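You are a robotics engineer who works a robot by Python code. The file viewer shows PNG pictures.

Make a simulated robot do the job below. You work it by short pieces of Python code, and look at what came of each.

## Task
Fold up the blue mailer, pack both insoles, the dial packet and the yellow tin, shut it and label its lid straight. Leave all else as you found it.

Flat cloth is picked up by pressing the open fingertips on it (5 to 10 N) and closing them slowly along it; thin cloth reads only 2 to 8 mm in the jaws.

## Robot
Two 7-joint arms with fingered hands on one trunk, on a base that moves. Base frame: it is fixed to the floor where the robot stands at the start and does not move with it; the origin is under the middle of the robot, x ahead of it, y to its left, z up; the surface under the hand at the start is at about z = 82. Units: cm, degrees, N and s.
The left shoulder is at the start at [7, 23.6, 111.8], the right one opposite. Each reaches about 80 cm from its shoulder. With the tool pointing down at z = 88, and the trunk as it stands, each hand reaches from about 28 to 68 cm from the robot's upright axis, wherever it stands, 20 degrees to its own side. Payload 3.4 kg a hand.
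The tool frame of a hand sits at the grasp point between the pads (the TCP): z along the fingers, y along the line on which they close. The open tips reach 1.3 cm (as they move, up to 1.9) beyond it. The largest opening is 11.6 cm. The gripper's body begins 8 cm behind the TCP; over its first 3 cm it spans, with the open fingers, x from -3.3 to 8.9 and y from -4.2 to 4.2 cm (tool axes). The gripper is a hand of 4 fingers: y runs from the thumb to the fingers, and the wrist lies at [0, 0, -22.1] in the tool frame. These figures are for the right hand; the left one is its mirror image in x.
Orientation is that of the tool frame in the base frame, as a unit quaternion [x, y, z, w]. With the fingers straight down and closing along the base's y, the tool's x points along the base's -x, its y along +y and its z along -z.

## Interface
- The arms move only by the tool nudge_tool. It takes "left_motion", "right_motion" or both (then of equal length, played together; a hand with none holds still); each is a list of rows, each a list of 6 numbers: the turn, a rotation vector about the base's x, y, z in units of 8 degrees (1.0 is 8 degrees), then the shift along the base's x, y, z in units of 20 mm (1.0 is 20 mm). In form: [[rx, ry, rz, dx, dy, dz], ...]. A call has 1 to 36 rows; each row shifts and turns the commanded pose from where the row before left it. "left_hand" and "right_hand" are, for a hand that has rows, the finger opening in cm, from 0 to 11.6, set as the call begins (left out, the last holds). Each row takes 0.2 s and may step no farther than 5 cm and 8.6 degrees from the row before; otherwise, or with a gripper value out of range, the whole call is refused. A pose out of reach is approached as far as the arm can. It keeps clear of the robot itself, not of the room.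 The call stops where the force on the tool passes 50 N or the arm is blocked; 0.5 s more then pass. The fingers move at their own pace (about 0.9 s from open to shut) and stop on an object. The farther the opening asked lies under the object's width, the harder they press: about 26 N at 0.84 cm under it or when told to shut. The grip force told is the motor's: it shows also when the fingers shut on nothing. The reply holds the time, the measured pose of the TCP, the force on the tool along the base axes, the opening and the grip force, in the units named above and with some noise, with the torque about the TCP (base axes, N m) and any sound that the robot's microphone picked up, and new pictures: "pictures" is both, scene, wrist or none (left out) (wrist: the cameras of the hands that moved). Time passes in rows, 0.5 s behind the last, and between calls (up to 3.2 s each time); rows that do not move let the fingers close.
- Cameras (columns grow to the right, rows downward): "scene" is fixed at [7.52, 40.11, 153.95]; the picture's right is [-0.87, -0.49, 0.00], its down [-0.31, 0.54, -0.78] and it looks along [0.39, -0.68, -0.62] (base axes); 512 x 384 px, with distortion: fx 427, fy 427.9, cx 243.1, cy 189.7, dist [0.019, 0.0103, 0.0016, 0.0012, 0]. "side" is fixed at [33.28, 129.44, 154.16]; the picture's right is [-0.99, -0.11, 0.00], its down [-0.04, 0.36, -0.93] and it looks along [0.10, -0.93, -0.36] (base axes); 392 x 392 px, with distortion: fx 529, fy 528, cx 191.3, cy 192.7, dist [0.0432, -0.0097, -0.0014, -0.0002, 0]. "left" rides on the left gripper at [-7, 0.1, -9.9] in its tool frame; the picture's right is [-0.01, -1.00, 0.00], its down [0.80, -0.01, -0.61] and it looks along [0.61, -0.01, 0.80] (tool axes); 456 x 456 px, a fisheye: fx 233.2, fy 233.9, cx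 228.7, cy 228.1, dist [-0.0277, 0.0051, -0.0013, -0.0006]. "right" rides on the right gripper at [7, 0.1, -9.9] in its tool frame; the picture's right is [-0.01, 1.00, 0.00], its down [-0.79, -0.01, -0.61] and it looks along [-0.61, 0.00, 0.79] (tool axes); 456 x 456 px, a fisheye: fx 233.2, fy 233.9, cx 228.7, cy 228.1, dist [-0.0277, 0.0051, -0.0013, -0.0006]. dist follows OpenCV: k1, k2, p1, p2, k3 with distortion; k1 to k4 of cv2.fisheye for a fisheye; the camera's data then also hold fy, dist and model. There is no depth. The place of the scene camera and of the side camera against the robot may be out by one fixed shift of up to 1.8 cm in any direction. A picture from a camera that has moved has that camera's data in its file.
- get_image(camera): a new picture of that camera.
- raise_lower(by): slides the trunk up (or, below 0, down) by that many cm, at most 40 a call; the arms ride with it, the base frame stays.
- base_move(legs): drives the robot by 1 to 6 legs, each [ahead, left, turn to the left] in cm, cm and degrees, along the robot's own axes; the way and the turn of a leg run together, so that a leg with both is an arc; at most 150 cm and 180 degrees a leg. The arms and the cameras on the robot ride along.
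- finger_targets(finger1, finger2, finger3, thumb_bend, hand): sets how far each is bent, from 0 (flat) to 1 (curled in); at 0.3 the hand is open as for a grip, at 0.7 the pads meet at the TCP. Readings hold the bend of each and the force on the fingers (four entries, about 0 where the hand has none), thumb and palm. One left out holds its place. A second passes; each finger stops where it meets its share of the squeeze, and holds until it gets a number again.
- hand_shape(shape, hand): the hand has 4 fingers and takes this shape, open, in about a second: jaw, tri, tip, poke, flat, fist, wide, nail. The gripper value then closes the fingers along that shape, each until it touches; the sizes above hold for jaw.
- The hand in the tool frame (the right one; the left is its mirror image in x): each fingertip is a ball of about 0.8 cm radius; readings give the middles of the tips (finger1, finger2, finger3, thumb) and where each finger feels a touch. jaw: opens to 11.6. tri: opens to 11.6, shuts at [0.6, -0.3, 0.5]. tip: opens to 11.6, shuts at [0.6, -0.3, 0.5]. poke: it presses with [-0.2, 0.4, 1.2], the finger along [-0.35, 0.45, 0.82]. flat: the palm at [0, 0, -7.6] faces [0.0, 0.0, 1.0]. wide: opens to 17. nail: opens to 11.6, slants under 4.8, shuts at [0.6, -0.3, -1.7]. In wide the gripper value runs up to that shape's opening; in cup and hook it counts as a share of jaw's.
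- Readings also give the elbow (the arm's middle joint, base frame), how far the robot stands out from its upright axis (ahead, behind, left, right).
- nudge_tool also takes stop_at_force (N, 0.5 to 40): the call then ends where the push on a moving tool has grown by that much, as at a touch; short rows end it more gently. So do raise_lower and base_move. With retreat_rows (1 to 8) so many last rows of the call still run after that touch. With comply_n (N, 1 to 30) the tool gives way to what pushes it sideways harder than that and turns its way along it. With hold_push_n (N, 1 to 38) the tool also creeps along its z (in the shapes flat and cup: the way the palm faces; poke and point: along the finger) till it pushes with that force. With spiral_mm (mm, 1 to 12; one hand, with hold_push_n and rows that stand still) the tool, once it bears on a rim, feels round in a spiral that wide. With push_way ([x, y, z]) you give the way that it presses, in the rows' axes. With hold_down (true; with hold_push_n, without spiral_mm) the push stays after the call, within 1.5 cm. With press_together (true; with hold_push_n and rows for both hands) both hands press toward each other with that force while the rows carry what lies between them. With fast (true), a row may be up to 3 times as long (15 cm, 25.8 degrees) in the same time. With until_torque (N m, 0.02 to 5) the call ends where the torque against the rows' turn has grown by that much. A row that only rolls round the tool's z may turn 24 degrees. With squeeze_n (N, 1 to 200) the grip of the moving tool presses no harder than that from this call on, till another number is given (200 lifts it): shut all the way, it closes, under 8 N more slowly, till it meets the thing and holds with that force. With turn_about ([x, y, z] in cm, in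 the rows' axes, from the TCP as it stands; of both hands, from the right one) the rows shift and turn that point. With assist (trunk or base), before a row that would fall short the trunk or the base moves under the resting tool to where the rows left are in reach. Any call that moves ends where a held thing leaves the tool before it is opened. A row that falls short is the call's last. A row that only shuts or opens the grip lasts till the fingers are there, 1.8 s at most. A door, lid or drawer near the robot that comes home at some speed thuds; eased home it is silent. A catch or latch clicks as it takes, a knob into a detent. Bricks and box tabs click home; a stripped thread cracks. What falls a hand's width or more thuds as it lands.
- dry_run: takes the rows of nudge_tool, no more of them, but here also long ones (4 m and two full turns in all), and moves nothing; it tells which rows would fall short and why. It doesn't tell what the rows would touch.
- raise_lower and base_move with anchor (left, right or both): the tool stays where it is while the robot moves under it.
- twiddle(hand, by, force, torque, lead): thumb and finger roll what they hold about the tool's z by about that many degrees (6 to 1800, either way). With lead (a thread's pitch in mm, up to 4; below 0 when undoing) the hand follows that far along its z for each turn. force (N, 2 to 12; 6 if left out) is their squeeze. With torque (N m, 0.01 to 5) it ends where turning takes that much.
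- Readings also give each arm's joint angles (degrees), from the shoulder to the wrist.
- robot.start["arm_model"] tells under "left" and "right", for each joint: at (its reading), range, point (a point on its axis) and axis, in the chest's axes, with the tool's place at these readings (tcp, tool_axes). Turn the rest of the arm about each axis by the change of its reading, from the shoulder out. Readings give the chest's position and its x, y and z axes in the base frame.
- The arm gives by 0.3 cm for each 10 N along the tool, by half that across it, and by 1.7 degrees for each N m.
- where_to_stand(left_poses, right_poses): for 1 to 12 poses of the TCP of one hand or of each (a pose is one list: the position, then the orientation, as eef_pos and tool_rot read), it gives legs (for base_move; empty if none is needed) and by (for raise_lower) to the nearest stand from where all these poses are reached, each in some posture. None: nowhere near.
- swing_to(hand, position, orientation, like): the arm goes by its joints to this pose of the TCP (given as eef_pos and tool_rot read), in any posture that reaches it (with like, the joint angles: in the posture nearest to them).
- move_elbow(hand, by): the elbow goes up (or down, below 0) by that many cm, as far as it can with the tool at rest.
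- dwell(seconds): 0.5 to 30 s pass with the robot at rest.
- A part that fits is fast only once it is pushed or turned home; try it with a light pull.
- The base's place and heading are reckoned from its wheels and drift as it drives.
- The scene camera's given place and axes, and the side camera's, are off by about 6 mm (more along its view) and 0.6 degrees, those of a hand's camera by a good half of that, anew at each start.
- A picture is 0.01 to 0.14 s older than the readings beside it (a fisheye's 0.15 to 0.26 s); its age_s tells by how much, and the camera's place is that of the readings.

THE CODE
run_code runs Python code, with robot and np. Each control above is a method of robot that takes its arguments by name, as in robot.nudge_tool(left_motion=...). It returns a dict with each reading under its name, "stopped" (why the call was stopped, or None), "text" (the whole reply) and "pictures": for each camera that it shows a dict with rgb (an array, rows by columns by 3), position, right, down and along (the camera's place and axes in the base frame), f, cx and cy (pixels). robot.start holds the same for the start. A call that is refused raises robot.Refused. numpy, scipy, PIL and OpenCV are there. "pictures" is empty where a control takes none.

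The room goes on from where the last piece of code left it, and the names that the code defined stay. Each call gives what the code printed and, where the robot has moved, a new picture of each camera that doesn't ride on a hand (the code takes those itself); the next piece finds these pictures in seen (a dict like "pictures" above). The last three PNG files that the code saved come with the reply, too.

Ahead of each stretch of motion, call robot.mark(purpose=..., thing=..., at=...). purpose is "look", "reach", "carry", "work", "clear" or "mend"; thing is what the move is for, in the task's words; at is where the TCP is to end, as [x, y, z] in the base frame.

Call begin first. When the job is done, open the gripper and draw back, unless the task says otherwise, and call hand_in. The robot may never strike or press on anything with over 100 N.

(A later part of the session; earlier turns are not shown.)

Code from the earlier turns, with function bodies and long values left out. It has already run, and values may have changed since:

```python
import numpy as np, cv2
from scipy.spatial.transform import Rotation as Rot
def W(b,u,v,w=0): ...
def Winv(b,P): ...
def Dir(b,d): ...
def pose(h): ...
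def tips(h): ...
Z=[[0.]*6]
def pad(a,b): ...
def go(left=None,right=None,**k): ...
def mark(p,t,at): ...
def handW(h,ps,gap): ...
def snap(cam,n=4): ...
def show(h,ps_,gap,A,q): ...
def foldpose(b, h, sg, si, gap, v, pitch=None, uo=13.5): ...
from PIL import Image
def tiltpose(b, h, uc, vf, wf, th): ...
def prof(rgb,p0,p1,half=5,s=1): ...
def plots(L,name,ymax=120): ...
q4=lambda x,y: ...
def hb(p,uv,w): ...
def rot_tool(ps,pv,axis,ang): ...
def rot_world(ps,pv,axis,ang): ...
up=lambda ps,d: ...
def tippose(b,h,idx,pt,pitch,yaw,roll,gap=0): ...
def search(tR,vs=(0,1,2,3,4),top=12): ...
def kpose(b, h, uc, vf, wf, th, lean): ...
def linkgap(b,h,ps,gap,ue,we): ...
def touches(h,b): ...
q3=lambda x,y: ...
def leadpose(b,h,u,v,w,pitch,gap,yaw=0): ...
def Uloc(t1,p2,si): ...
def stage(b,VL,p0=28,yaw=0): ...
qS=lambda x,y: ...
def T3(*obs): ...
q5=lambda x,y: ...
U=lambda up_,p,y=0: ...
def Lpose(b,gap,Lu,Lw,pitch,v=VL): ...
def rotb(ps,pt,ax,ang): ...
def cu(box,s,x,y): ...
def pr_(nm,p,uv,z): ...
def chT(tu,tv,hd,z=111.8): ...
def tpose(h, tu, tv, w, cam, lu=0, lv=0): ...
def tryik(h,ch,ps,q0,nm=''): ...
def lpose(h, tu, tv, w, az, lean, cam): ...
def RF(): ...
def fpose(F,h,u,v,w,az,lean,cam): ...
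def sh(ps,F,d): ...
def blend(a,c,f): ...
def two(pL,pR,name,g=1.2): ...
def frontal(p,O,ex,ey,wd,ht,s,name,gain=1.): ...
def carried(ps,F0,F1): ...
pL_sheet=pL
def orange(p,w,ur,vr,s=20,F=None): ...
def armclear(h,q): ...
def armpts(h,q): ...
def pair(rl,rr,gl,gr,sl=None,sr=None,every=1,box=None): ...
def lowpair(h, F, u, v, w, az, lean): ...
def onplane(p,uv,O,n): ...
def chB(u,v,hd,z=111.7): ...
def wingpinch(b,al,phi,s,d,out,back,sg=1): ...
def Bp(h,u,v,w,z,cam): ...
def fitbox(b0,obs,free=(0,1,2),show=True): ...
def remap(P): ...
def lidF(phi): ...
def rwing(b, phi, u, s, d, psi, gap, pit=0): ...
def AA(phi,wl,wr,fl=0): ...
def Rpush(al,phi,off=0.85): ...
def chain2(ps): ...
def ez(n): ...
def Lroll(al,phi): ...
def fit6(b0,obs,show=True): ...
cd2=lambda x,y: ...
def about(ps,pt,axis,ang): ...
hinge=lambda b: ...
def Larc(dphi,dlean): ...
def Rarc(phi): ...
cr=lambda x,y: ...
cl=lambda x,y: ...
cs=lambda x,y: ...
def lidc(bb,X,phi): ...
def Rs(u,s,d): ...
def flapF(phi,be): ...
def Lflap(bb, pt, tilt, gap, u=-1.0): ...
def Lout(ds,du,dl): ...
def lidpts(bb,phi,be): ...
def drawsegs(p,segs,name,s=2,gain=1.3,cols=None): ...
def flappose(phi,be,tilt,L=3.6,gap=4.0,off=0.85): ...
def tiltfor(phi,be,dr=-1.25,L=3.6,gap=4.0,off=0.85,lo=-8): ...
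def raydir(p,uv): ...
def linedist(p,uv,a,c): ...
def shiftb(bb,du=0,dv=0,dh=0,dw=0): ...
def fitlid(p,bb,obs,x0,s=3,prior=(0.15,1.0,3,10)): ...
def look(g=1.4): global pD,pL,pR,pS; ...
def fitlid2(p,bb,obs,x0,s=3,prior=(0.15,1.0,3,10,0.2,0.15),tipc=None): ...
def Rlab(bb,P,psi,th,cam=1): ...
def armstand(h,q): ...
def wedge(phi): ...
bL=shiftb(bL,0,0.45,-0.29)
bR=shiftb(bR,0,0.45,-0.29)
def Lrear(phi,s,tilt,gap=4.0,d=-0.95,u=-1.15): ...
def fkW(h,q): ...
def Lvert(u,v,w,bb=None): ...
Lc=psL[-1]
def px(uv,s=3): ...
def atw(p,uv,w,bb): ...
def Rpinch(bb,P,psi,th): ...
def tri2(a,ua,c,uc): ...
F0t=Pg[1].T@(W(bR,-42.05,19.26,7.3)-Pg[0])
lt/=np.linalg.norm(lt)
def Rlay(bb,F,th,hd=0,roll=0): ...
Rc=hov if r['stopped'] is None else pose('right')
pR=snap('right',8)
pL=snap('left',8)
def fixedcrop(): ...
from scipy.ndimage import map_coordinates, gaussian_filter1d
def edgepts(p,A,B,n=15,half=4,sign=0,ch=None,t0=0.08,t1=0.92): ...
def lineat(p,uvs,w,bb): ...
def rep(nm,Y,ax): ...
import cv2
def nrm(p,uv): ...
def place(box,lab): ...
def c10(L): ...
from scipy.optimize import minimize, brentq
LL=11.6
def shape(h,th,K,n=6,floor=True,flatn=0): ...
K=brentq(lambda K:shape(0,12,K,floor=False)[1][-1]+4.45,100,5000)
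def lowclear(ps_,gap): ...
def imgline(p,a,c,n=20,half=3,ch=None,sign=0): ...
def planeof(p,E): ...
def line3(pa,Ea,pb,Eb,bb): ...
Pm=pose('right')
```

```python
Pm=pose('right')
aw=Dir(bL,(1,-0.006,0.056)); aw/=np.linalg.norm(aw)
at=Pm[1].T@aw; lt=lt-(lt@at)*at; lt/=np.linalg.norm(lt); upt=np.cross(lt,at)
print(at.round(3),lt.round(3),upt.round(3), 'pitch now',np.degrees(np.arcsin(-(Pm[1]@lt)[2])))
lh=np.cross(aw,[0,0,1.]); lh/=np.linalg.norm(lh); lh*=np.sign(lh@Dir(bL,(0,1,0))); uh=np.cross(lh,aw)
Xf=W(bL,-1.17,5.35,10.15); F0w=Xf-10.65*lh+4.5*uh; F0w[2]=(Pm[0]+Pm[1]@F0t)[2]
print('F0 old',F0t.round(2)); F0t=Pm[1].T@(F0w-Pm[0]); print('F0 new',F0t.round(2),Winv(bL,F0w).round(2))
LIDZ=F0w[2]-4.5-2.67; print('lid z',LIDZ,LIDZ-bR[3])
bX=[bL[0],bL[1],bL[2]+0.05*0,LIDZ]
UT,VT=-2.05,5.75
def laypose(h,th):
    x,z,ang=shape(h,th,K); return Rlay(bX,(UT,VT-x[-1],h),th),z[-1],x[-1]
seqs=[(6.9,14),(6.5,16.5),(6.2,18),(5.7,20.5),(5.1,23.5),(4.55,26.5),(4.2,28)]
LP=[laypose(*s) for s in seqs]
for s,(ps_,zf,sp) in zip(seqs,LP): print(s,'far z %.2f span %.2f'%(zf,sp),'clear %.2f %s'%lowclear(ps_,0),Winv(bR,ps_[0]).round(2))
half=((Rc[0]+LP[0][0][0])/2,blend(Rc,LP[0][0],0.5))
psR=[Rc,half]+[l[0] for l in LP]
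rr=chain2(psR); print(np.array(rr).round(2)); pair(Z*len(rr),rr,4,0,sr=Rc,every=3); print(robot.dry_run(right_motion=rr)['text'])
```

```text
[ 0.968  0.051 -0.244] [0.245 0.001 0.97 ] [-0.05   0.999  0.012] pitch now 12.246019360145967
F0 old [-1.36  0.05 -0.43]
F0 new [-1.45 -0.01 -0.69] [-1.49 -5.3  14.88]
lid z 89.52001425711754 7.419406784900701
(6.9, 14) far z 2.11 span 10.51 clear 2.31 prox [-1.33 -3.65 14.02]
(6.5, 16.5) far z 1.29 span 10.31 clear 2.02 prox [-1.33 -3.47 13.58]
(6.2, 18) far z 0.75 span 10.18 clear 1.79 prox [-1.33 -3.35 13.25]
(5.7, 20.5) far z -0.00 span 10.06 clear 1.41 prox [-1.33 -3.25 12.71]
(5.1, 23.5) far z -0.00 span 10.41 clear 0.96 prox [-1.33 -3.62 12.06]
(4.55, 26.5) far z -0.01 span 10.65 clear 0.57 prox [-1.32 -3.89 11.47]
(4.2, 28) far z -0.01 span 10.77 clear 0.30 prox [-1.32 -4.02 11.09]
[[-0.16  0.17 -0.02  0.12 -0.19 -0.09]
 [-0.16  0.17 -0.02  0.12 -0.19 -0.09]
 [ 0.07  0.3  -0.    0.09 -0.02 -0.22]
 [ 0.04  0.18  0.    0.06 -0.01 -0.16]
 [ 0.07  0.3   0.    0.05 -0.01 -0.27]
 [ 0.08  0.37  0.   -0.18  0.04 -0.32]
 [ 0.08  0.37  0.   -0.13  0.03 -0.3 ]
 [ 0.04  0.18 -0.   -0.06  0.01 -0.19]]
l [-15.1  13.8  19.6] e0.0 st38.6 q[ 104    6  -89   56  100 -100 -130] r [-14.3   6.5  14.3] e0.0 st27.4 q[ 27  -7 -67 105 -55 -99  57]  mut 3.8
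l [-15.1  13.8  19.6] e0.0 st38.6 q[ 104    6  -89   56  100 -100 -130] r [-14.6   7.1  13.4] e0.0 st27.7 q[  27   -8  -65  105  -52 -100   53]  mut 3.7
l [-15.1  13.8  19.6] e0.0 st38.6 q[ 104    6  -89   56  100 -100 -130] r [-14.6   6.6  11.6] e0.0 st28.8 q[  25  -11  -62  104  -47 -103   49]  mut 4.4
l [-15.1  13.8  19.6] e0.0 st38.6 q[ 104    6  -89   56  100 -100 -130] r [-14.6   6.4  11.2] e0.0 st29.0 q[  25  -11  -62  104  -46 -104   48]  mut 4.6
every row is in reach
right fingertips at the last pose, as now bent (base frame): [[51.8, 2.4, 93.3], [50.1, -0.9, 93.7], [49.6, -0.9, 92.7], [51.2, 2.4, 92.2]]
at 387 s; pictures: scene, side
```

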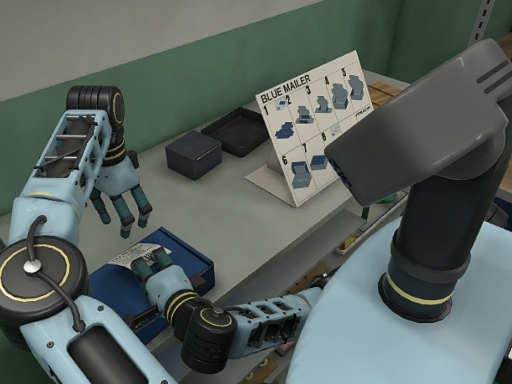

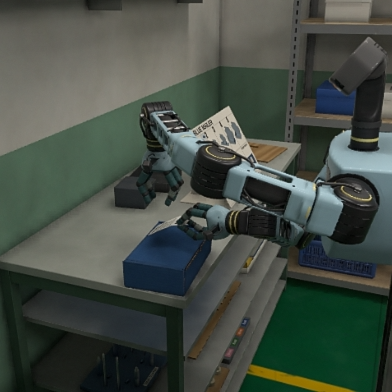

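```python
mark('carry','label',psR[-1][0])
r=go(None,rr[:4])
Rc=psR[4]
pR=snap('right',8); pS=snap('scene',6); pD=snap('side',6); pL=snap('left',8)
Image.fromarray(np.clip(pL['rgb'].astype(float)*1.0,0,255).astype(np.uint8)).resize((1368,1368),Image.LANCZOS).save('a.png')
Image.fromarray(np.clip(pR['rgb'].astype(float)*1.8,0,255).astype(np.uint8)).resize((1368,1368),Image.LANCZOS).save('b.png')
fixedcrop()
```

```text
t 388.3 stopped: None
  | right joints allow a turn about the tool's z of: [0.0, -240.0]
  | stops so far: 1
  left P [57.24, -1.63, 101.6] F [1.1, -0.2, 0.4] T [0.01, 0.0, -0.02] gap 3.98 grip 0.1 ff [0.0, 0.1, 0.1, 0.1, 0.1, 0.0] q [103.9, 7.1, -88.7, 57.6, 100.4, -100.3, -129.0]
  right P [50.96, 0.76, 95.27] F [0.6, -0.2, 1.0] T [0.0, 0.0, -0.02] gap 0.0 grip 10.4 ff [9.8, 8.4, 7.0, 0.0, 9.1, 0.0] q [28.1, -7.5, -66.3, 105.0, -50.7, -101.7, 54.0]
    right_touch [[1.89, 0.08, 0.56], [-1.79, -0.17, 0.45], [-1.84, -0.06, 0.38], [1.83, 0.1, 0.5]]
at 388 s; pictures: scene, side, a.png, b.png, c.png
```

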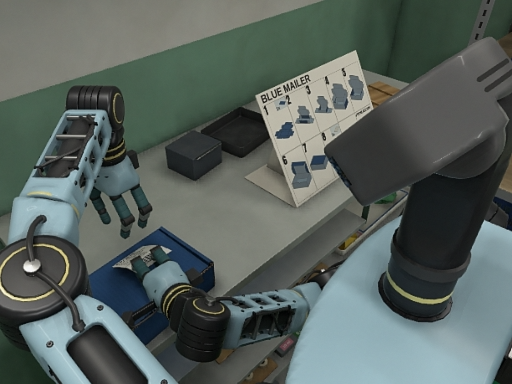

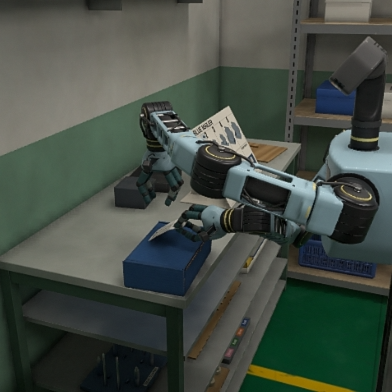

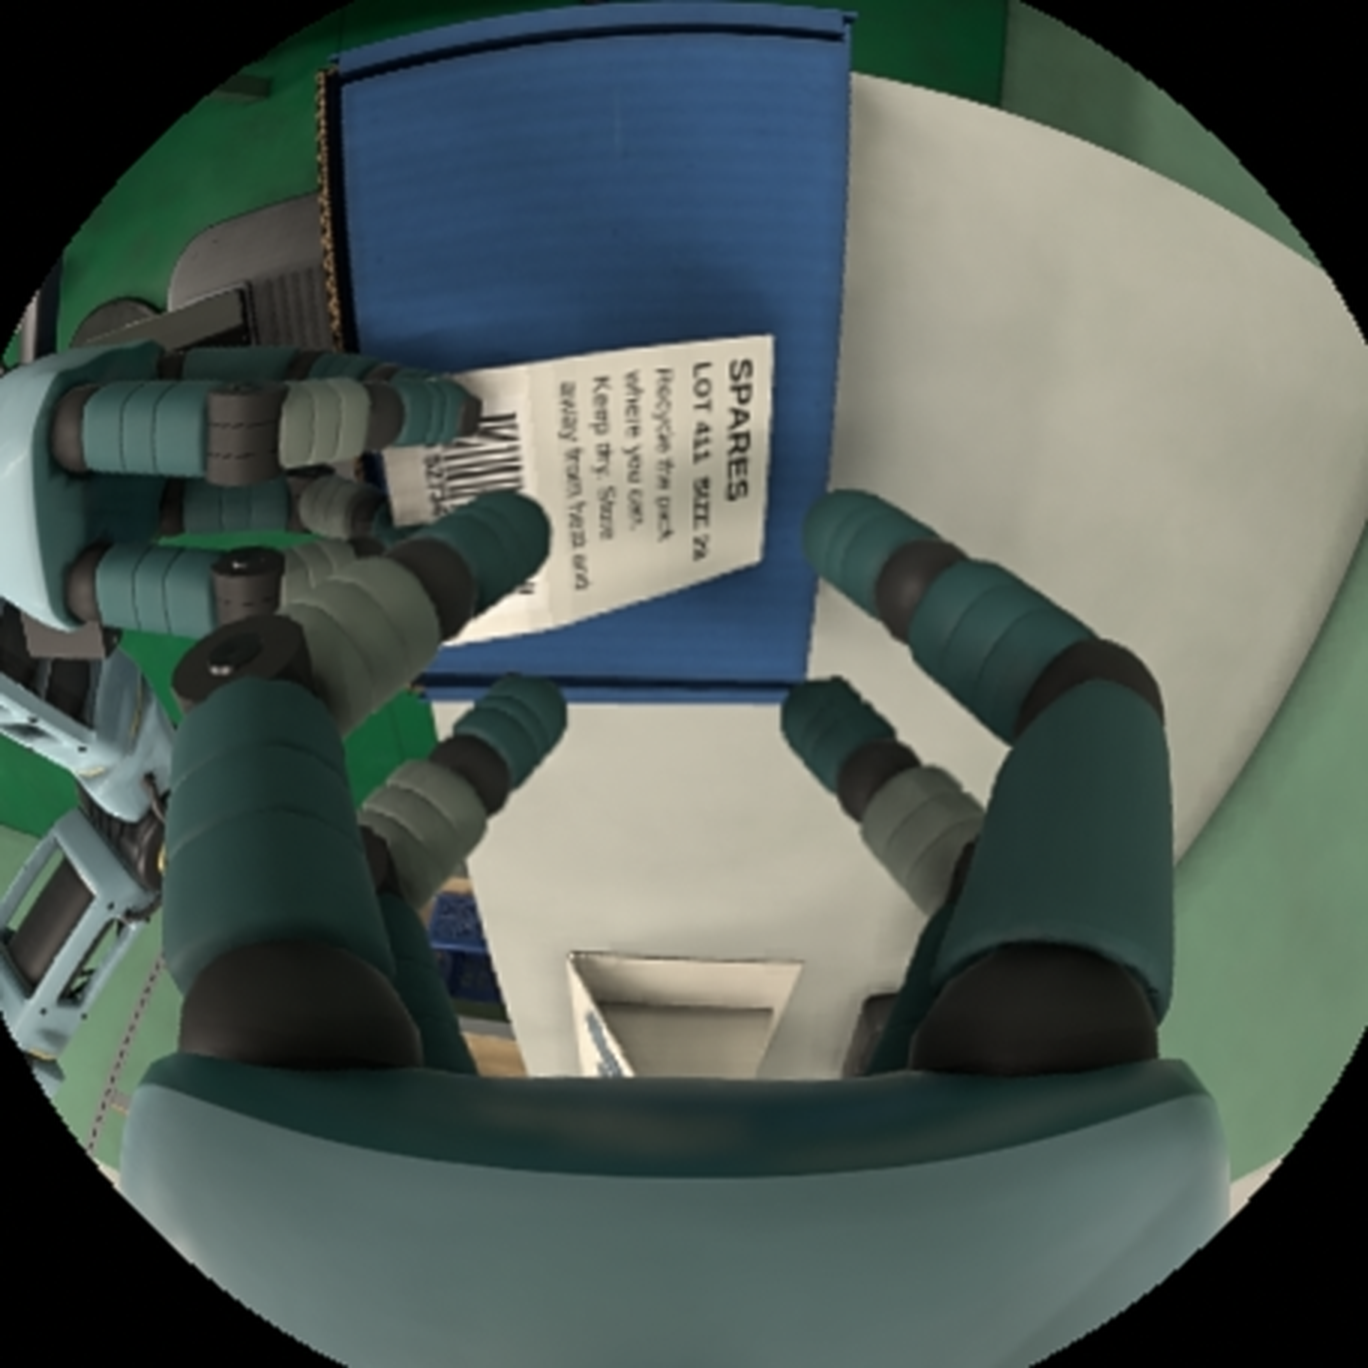

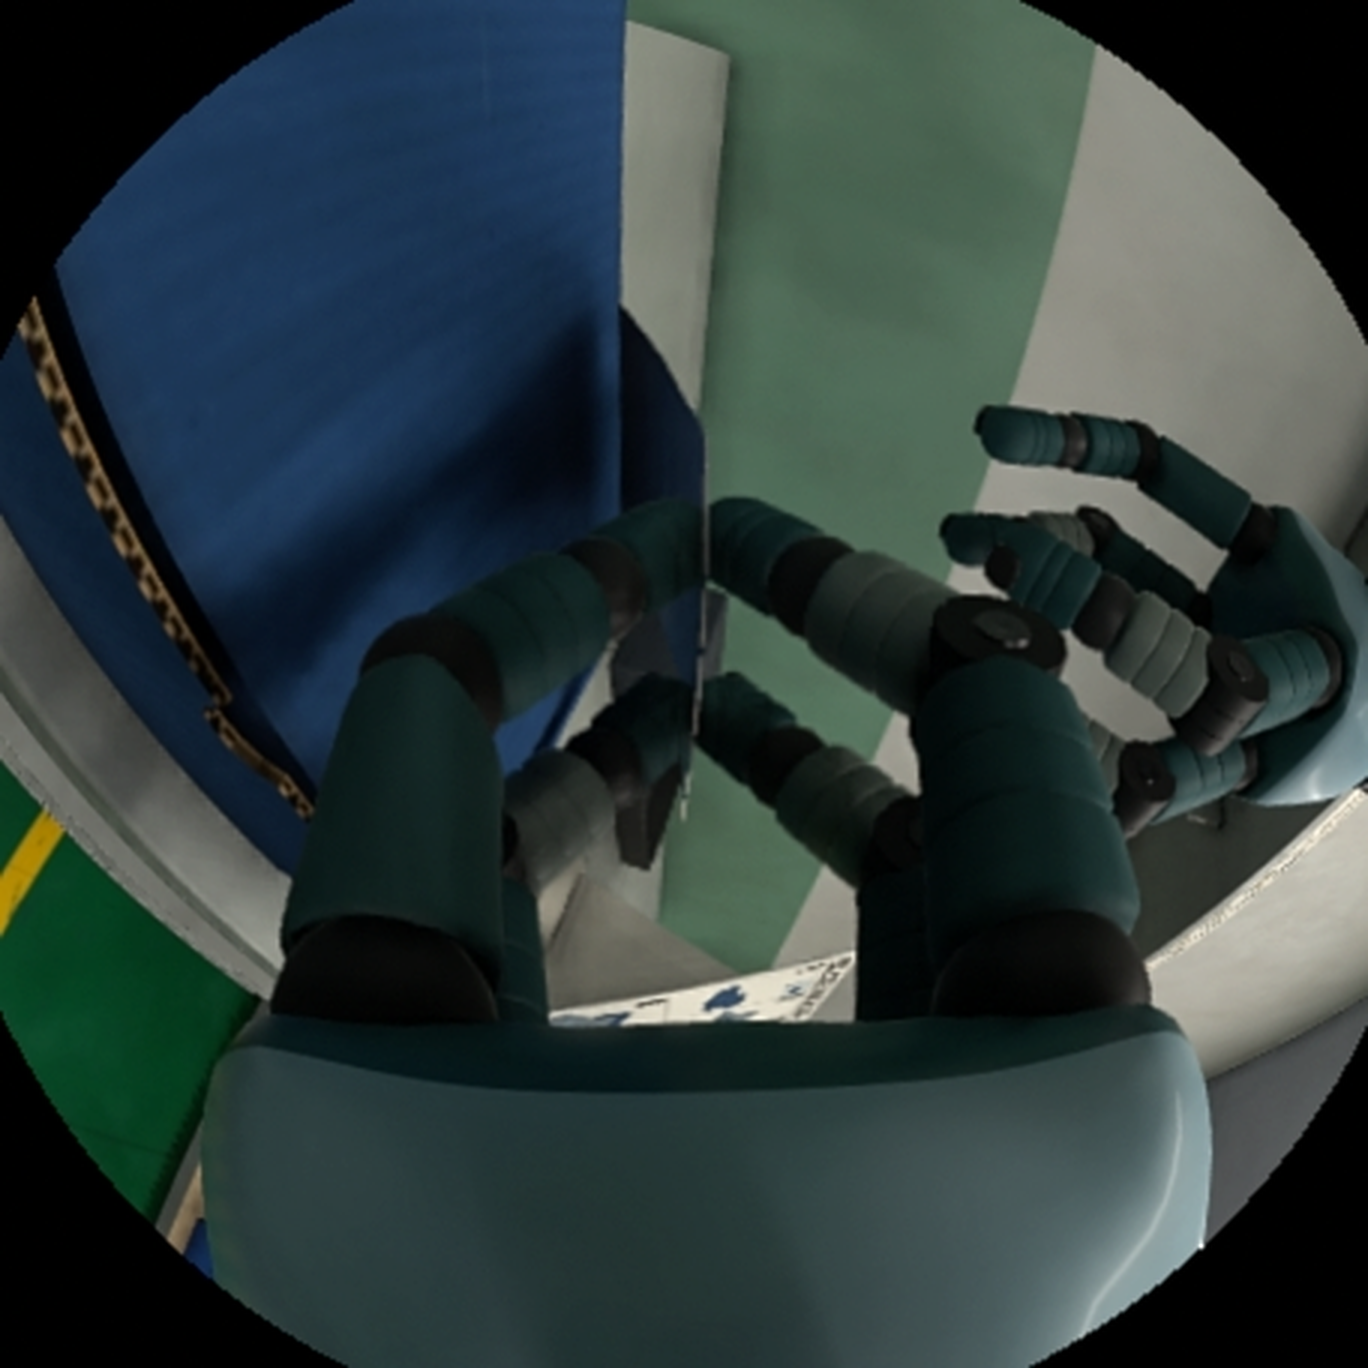

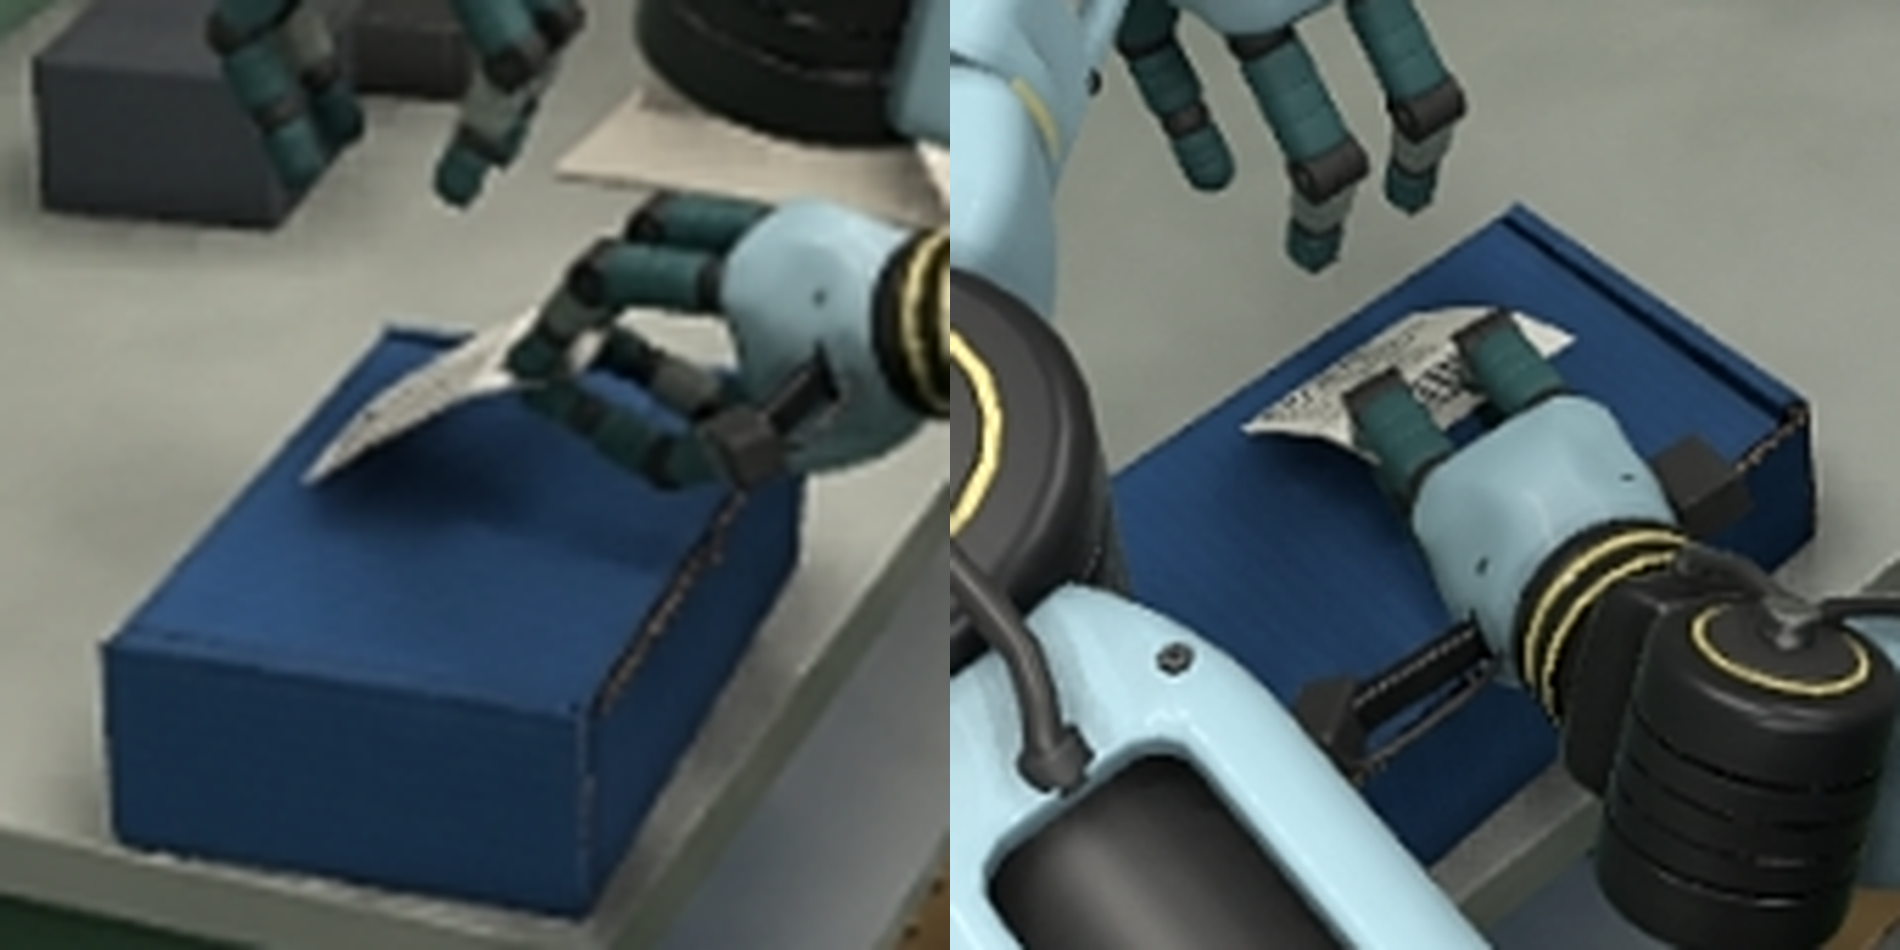

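```python
X,e=tri2(pL,px((773,335)),pR,px((619,304))); print('label BL',Winv(bL,X).round(2),e); w_=Winv(bL,X)[2]
k=rep('label far',lineat(pL,imgline(pL,px((773,348)),px((762,550)),ch=0),w_,bL),0)
rep('back',lineat(pL,np.vstack([imgline(pL,px((851,85)),px((845,270)),ch=0),imgline(pL,px((845,270)),px((830,480)),ch=0),imgline(pL,px((816,600)),px((808,670)),n=6,ch=0)]),7.48,bL),0)
print(atw(pL,px((773,335)),w_,bL).round(2),atw(pL,px((761,562)),w_,bL).round(2))
# left edge along the label, heights from the model
x_,z_,a_=shape(6.2,18,K); print(x_.round(2),z_.round(2))
for uv in ((680,341),(600,350),(530,362),(460,372)):
    for it in range(1):
        w=9
        for _ in range(8):
            Y=atw(pL,px(uv),w,bL); w=w_-z_[-1]+np.interp(Y[1],x_-x_[-1]+k[1],z_)
    print(uv,Y.round(2))
Image.fromarray(np.clip(pR['rgb'].astype(float)*3,0,255).astype(np.uint8)).crop((180,80,260,180)).resize((960,1200),Image.LANCZOS).save('b.png')
```

```text
label BL [1.5  5.75 8.24] 0.10776968602710044
label far at0 5.79 slope 0.29 deg rms 0.020 range -5.7..1.1
back at0 7.93 slope 0.09 deg rms 0.014 range -11.1..9.9
[1.55 5.77 8.24] [-6.13  5.75  8.24]
[ 0.    1.84  3.59  5.28  6.93  8.56 10.18] [6.2  5.6  4.79 3.85 2.84 1.8  0.75]
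(680, 341) [1.57 3.07 9.99]
(600, 350) [ 1.57  1.05 11.24]
(530, 362) [ 1.51 -0.58 12.15]
(460, 372) [ 1.54 -2.16 12.91]
at 388 s; pictures: b.png
```

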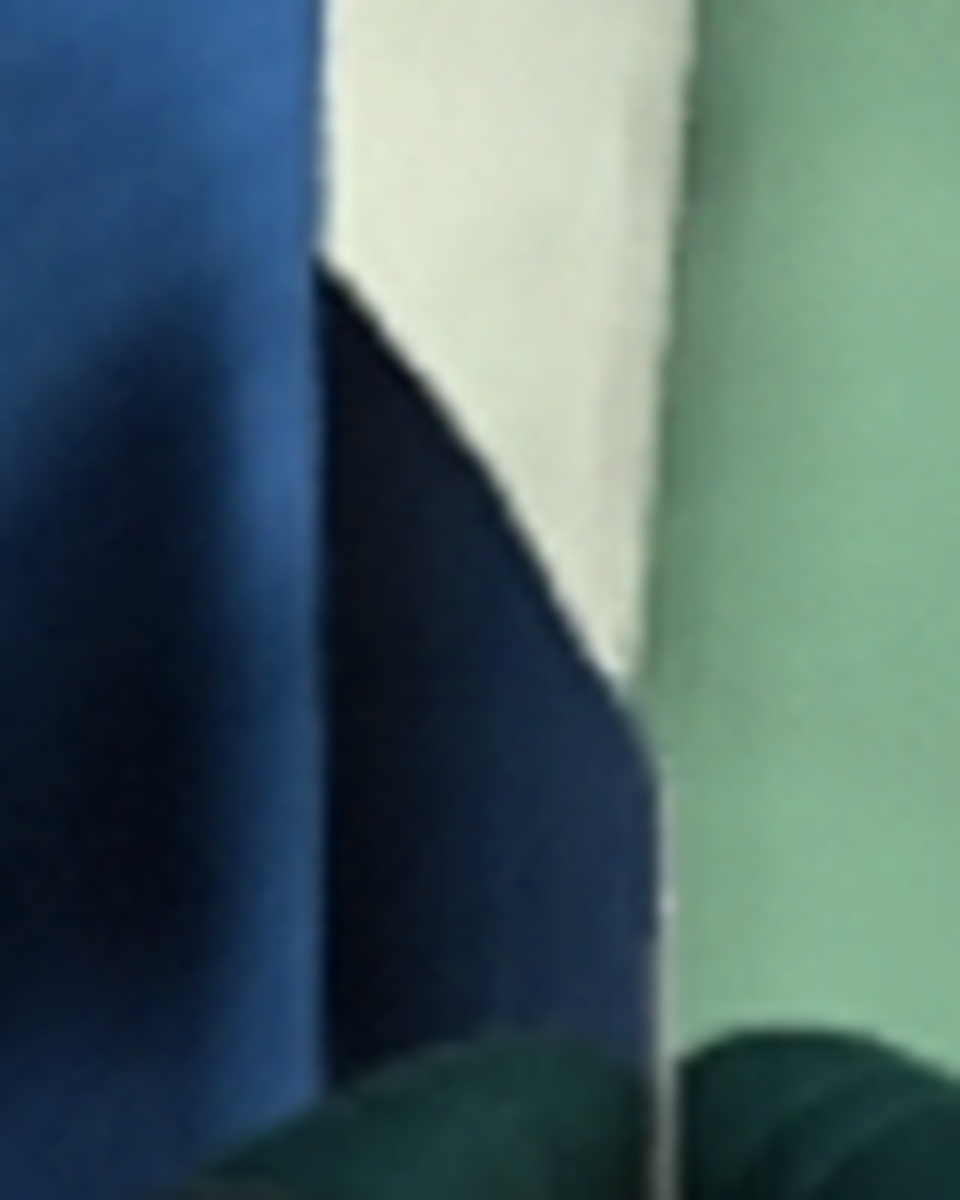

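```python
UT=-1.85
psR=[Rc]+[laypose(*s)[0] for s in [(5.75,20.3),(5.2,23),(4.7,25.7),(4.35,27.5),(4.25,28)]]
psR[1]=(psR[1][0]-Dir(bL,(0.05,0,0)),psR[1][1])
rr=chain2(psR)
wl=[20,19.3,17.6,15.5,13.4,11.6,10.5,10.2]
psL=[Lc]+[Lvert(-2.05,3.0+0.8*min(1,(20-w)/8),w) for w in wl[1:]]
rl=chain2(psL); rl,rr=pad(rl,rr)
pair(rl,rr,0.4,0,sl=Lc,sr=Rc,every=2); print(robot.dry_run(left_motion=rl,right_motion=rr)['text'])
mark('carry','label',psR[-1][0])
r=go(rl,rr,left_hand=0.4)
Lc=psL[-1]; Rc=psR[-1]
def look3():
    global pS,pD,pL,pR
    pR=snap('right',8); pS=snap('scene',6); pD=snap('side',6); pL=snap('left',8)
    Image.fromarray(np.clip(pL['rgb'].astype(float)*1.0,0,255).astype(np.uint8)).resize((1368,1368),Image.LANCZOS).save('a.png')
    Image.fromarray(np.clip(pR['rgb'].astype(float)*1.8,0,255).astype(np.uint8)).resize((1368,1368),Image.LANCZOS).save('b.png')
    fixedcrop(); print(Winv(bL,tips('left')).round(2)); print(Winv(bR,tips('right')).round(2))
look3()
```

```text
l [-15.3  13.7  19.1] e0.0 st38.4 q[ 103    7  -89   57  100  -99 -129] r [-14.4   7.2  12.9] e0.0 st27.4 q[  28   -8  -65  104  -49 -102   53]  mut 4.4
l [-15.3  14.1  15.3] e0.0 st38.1 q[ 100    7  -91   59   98  -95 -128] r [-14.4   6.6  11.7] e0.0 st28.1 q[  27  -10  -63  104  -46 -104   50]  mut 3.2
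l [-15.2  14.4  11.4] e0.0 st37.8 q[  96    8  -93   60   96  -92 -128] r [-14.4   6.4  11.2] e0.0 st28.4 q[  27  -10  -63  104  -45 -105   49]  mut 2.3
l [-15.2  14.4  10. ] e0.0 st37.7 q[  95    8  -93   60   96  -90 -128] r [-14.4   6.4  11.2] e0.0 st28.4 q[  27  -10  -63  104  -45 -105   49]  mut 1.7
every row is in reach
left fingertips at the last pose, as now bent (base frame): [[55.7, 0.5, 91.6], [54.7, -3.2, 91.5], [60.2, -4.4, 91.5], [61.0, -0.7, 91.4]]
right fingertips at the last pose, as now bent (base frame): [[51.9, 2.6, 93.3], [50.2, -0.7, 93.8], [49.6, -0.7, 92.7], [51.3, 2.6, 92.3]]
t 391.0 stopped: None
  | left joints allow a turn about the tool's z of: [40.0, -300.0]
  | right joints allow a turn about the tool's z of: [0.0, -230.0]
  | stops so far: 1
  left P [58.07, -2.0, 91.98] F [-0.3, -0.2, 1.0] T [0.01, 0.03, -0.01] gap 0.33 grip 0.1 ff [0.0, 0.0, 0.1, 0.0, 0.1, 0.0] q [95.8, 8.0, -94.0, 60.3, 96.8, -90.5, -128.5]
  right P [50.45, 1.2, 93.08] F [-0.4, 0.7, -0.9] T [-0.01, -0.03, -0.01] gap 0.0 grip 9.8 ff [9.7, 8.3, 7.0, 0.0, 9.1, 0.0] q [29.6, -9.2, -64.6, 104.2, -42.3, -107.2, 51.5]
    right_touch [[1.89, 0.12, 0.42], [-1.81, -0.14, 0.42], [-1.82, -0.02, 0.43], [1.78, 0.09, 0.49]]
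[[-0.13  3.01  9.67]
 [-3.86  3.14  9.78]
 [-3.93  5.02  9.63]
 [-0.07  4.91  9.67]]
[[ 0.56 -2.86 11.09]
 [-3.02 -3.78 11.49]
 [-3.08 -4.39 10.45]
 [ 0.43 -3.49 10.05]]
at 391 s; pictures: scene, side, a.png, b.png, c.png
```

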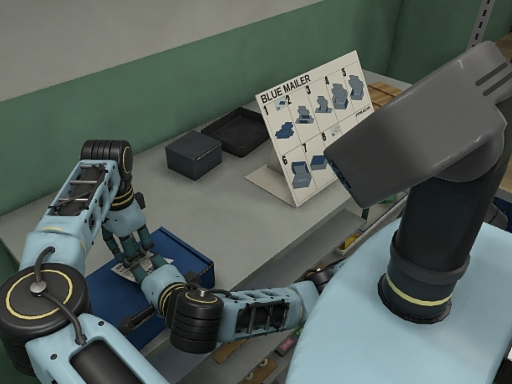

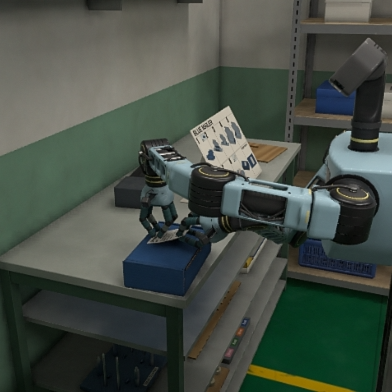

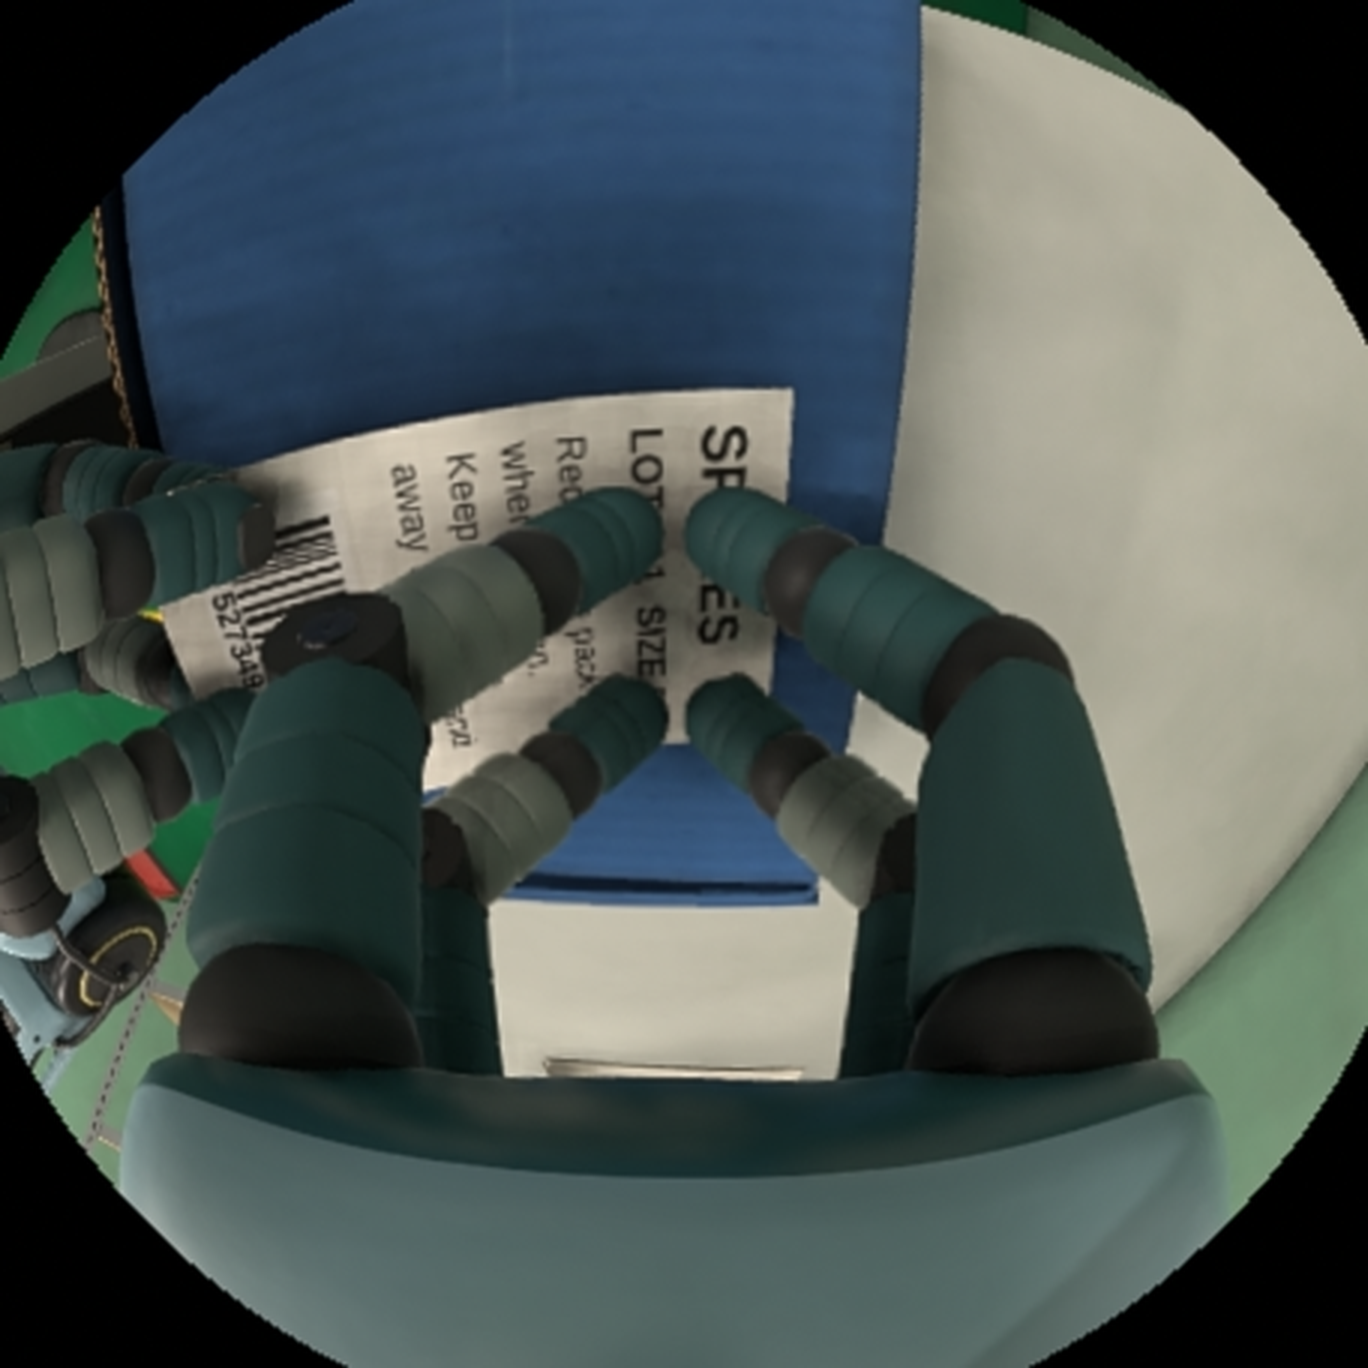

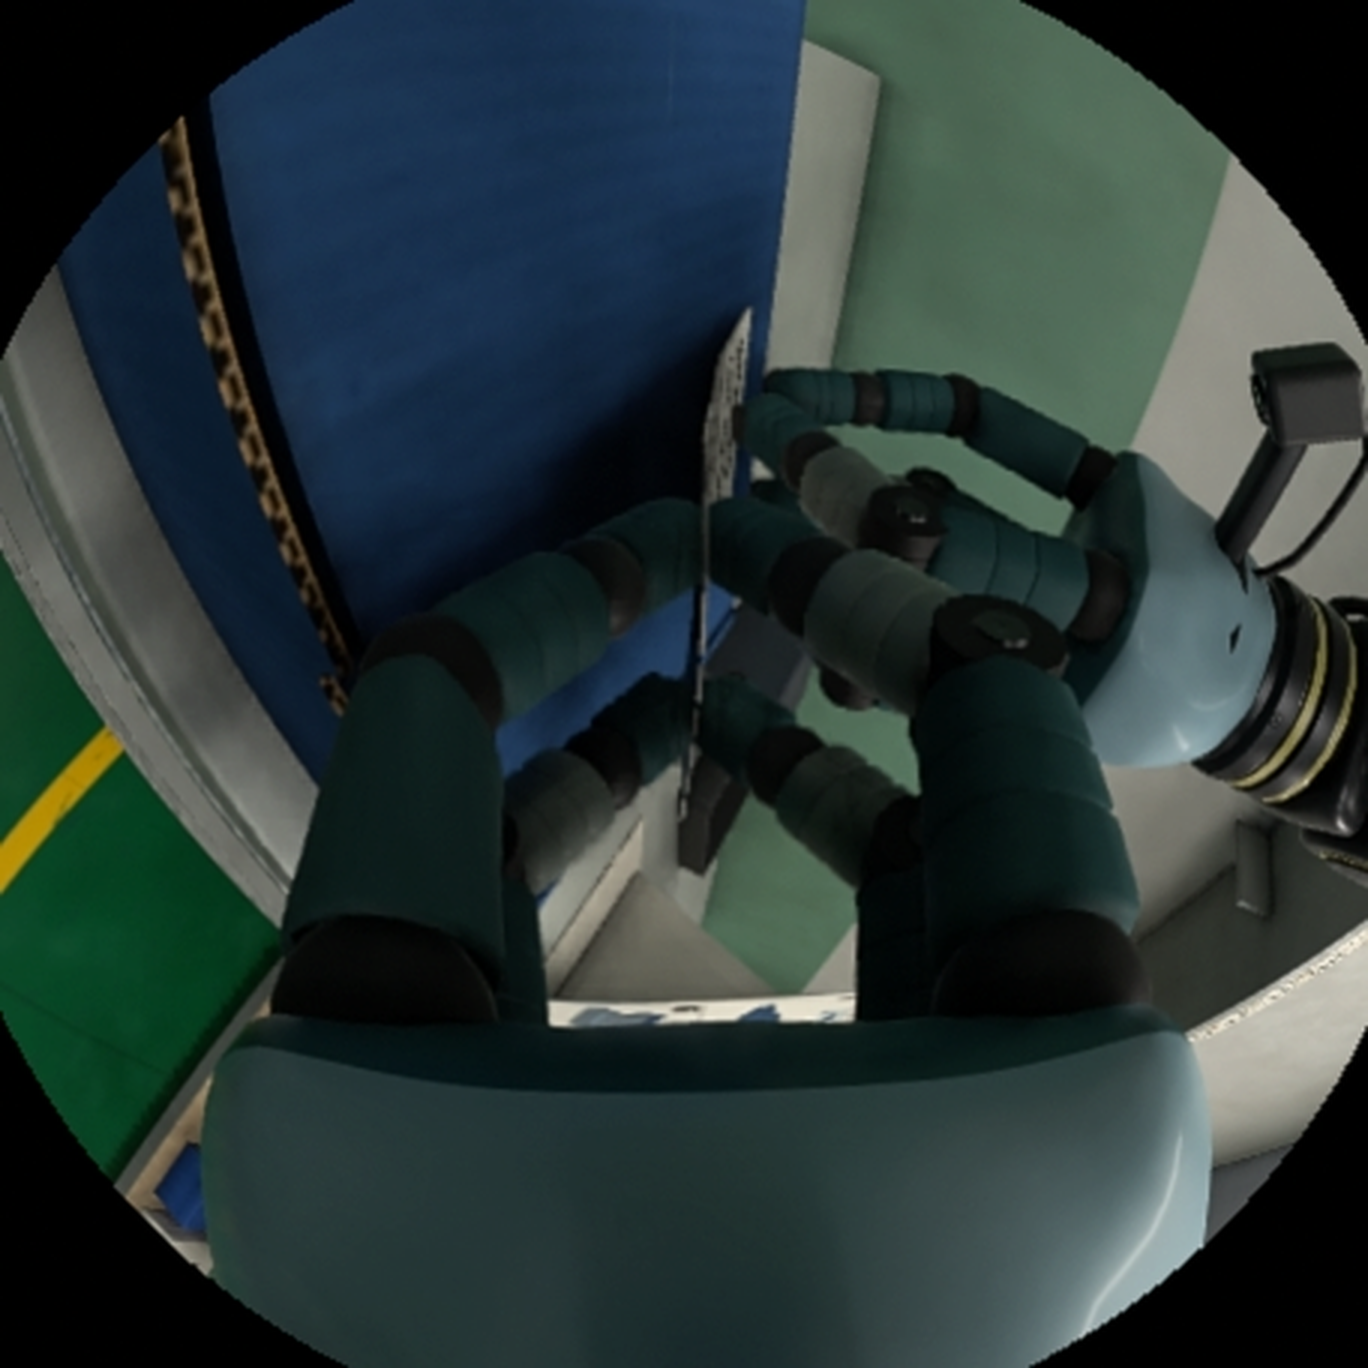

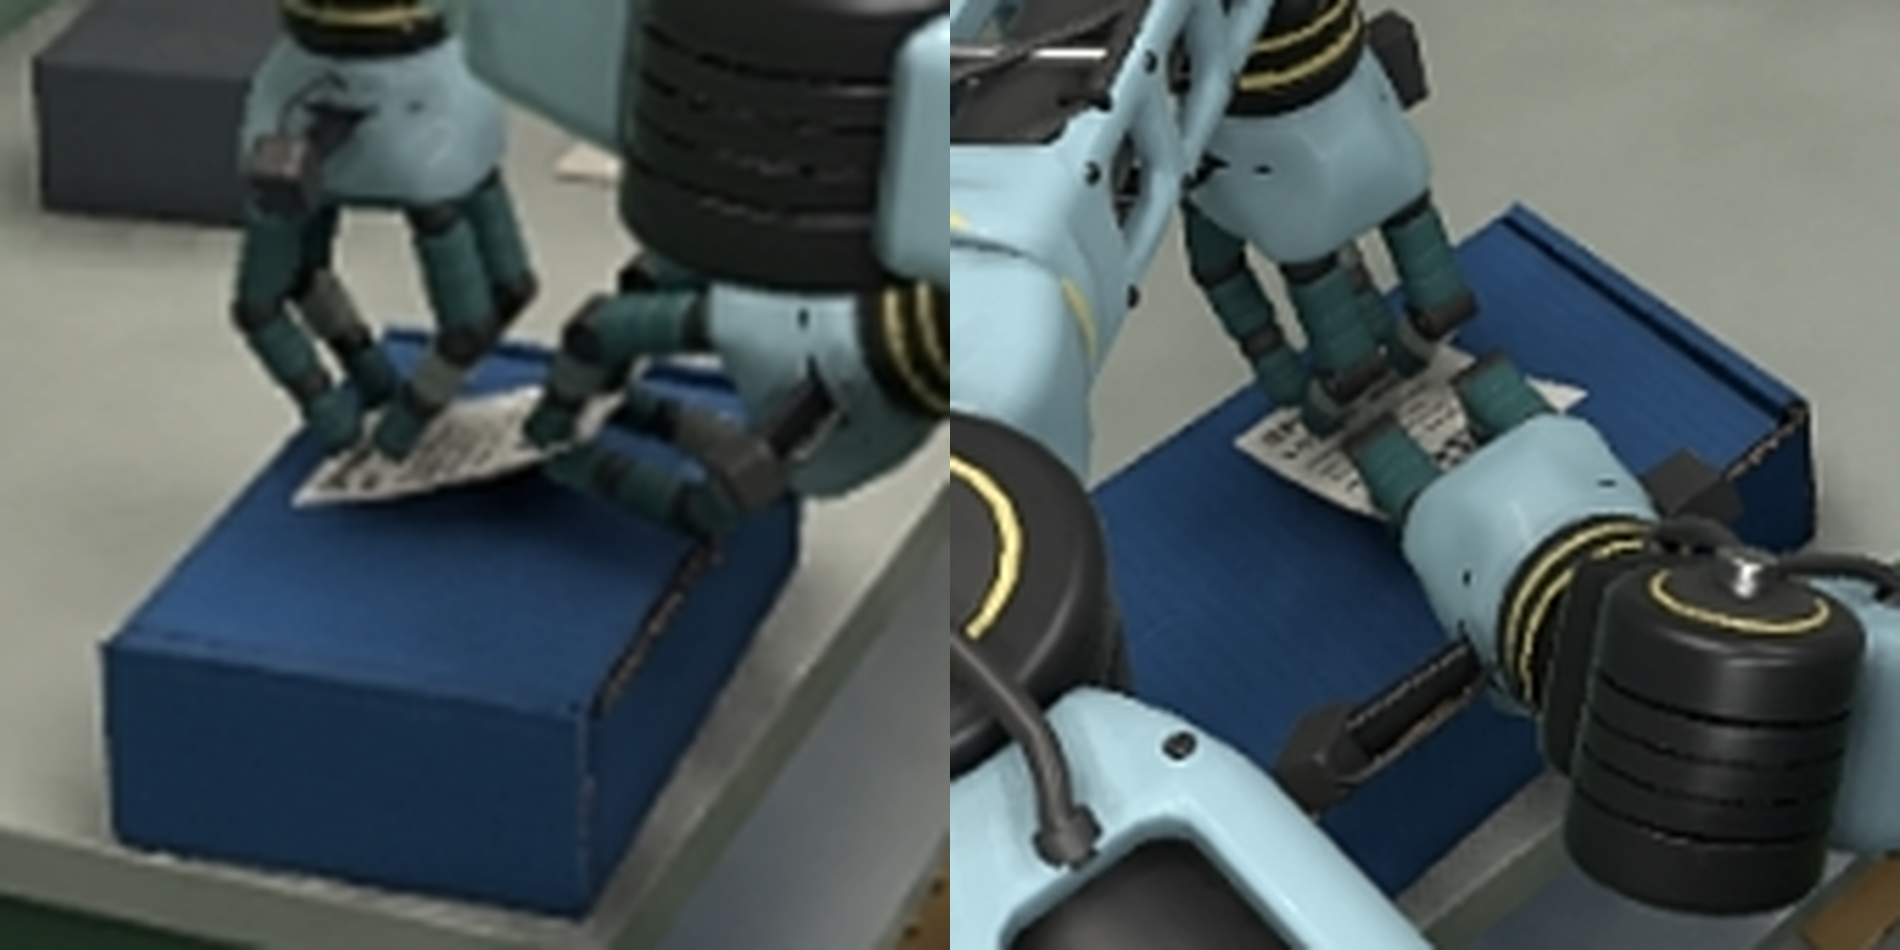

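```python
E=np.vstack([imgline(pL,px((793,400)),px((787,490)),n=12,ch=0),imgline(pL,px((776,640)),px((773,680)),n=6,ch=0)])
k=rep('label far',lineat(pL,E,7.5,bL),0)
E=np.vstack([imgline(pL,px((920,20)),px((915,250)),ch=0),imgline(pL,px((913,270)),px((885,520)),ch=0),imgline(pL,px((856,700)),px((849,740)),n=5,ch=0)])
rep('back',lineat(pL,E,7.48,bL),0)
print(atw(pL,px((794,387)),7.5,bL).round(2),atw(pL,px((677,742)),7.8,bL).round(2))
X,e=tri2(pL,px((794,387)),pR,px((751,305))); print('label BL',Winv(bL,X).round(2),e)
```

```text
label far at0 6.01 slope 0.10 deg rms 0.010 range -4.8..1.3
back at0 8.00 slope -0.06 deg rms 0.006 range -6.6..8.8
[1.59 6.02 7.5 ] [-6.34  3.96  7.8 ]
label BL [1.71 6.01 7.7 ] 0.13692225047258155
at 391 s; pictures: none, as the robot has not moved
```

```python
mark('work','label',W(bL,-2.05,3.8,8.7))
r=go([[0,0,0,0,0,-0.2],[0,0,0,0,0,-0.15]]+Z*7,None,hold_push_n=10,hold_down=True)
look3()
```

```text
t 393.2 stopped: None
  | left joints allow a turn about the tool's z of: [40.0, -300.0]
  | stops so far: 1
  left P [58.01, -1.91, 90.99] F [-1.3, 0.8, 10.6] T [0.06, -0.12, -0.01] gap 0.44 grip 0.0 ff [0.1, 0.0, 3.8, 0.0, 7.1, 0.0] q [94.6, 8.1, -94.2, 60.7, 95.6, -89.5, -128.2]
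    left_mean force [0.15, 1.03, 10.36]
    left_touch [None, None, [2.03, -1.01, 1.41], [-2.12, -1.01, 1.44]]
  right P [50.48, 1.18, 93.05] F [2.0, -0.5, -2.1] T [0.02, 0.02, 0.01] gap 0.0 grip 10.3 ff [9.8, 8.2, 7.8, 0.0, 10.4, 0.0] q [29.6, -9.2, -64.5, 104.0, -42.1, -107.0, 51.5]
    right_mean force [1.97, -1.0, -1.8]
    right_touch [[1.88, 0.12, 0.35], [-1.81, -0.07, 0.34], [-1.9, -0.1, 0.4], [1.88, 0.08, 0.47]]
[[-0.06  2.93  8.67]
 [-3.86  2.91  8.81]
 [-3.81  4.96  8.71]
 [-0.07  4.92  8.68]]
[[ 0.55 -2.83 11.06]
 [-3.03 -3.75 11.47]
 [-3.12 -4.21 10.63]
 [ 0.45 -3.54 10.05]]
at 393 s; pictures: scene, side, a.png, b.png, c.png
```

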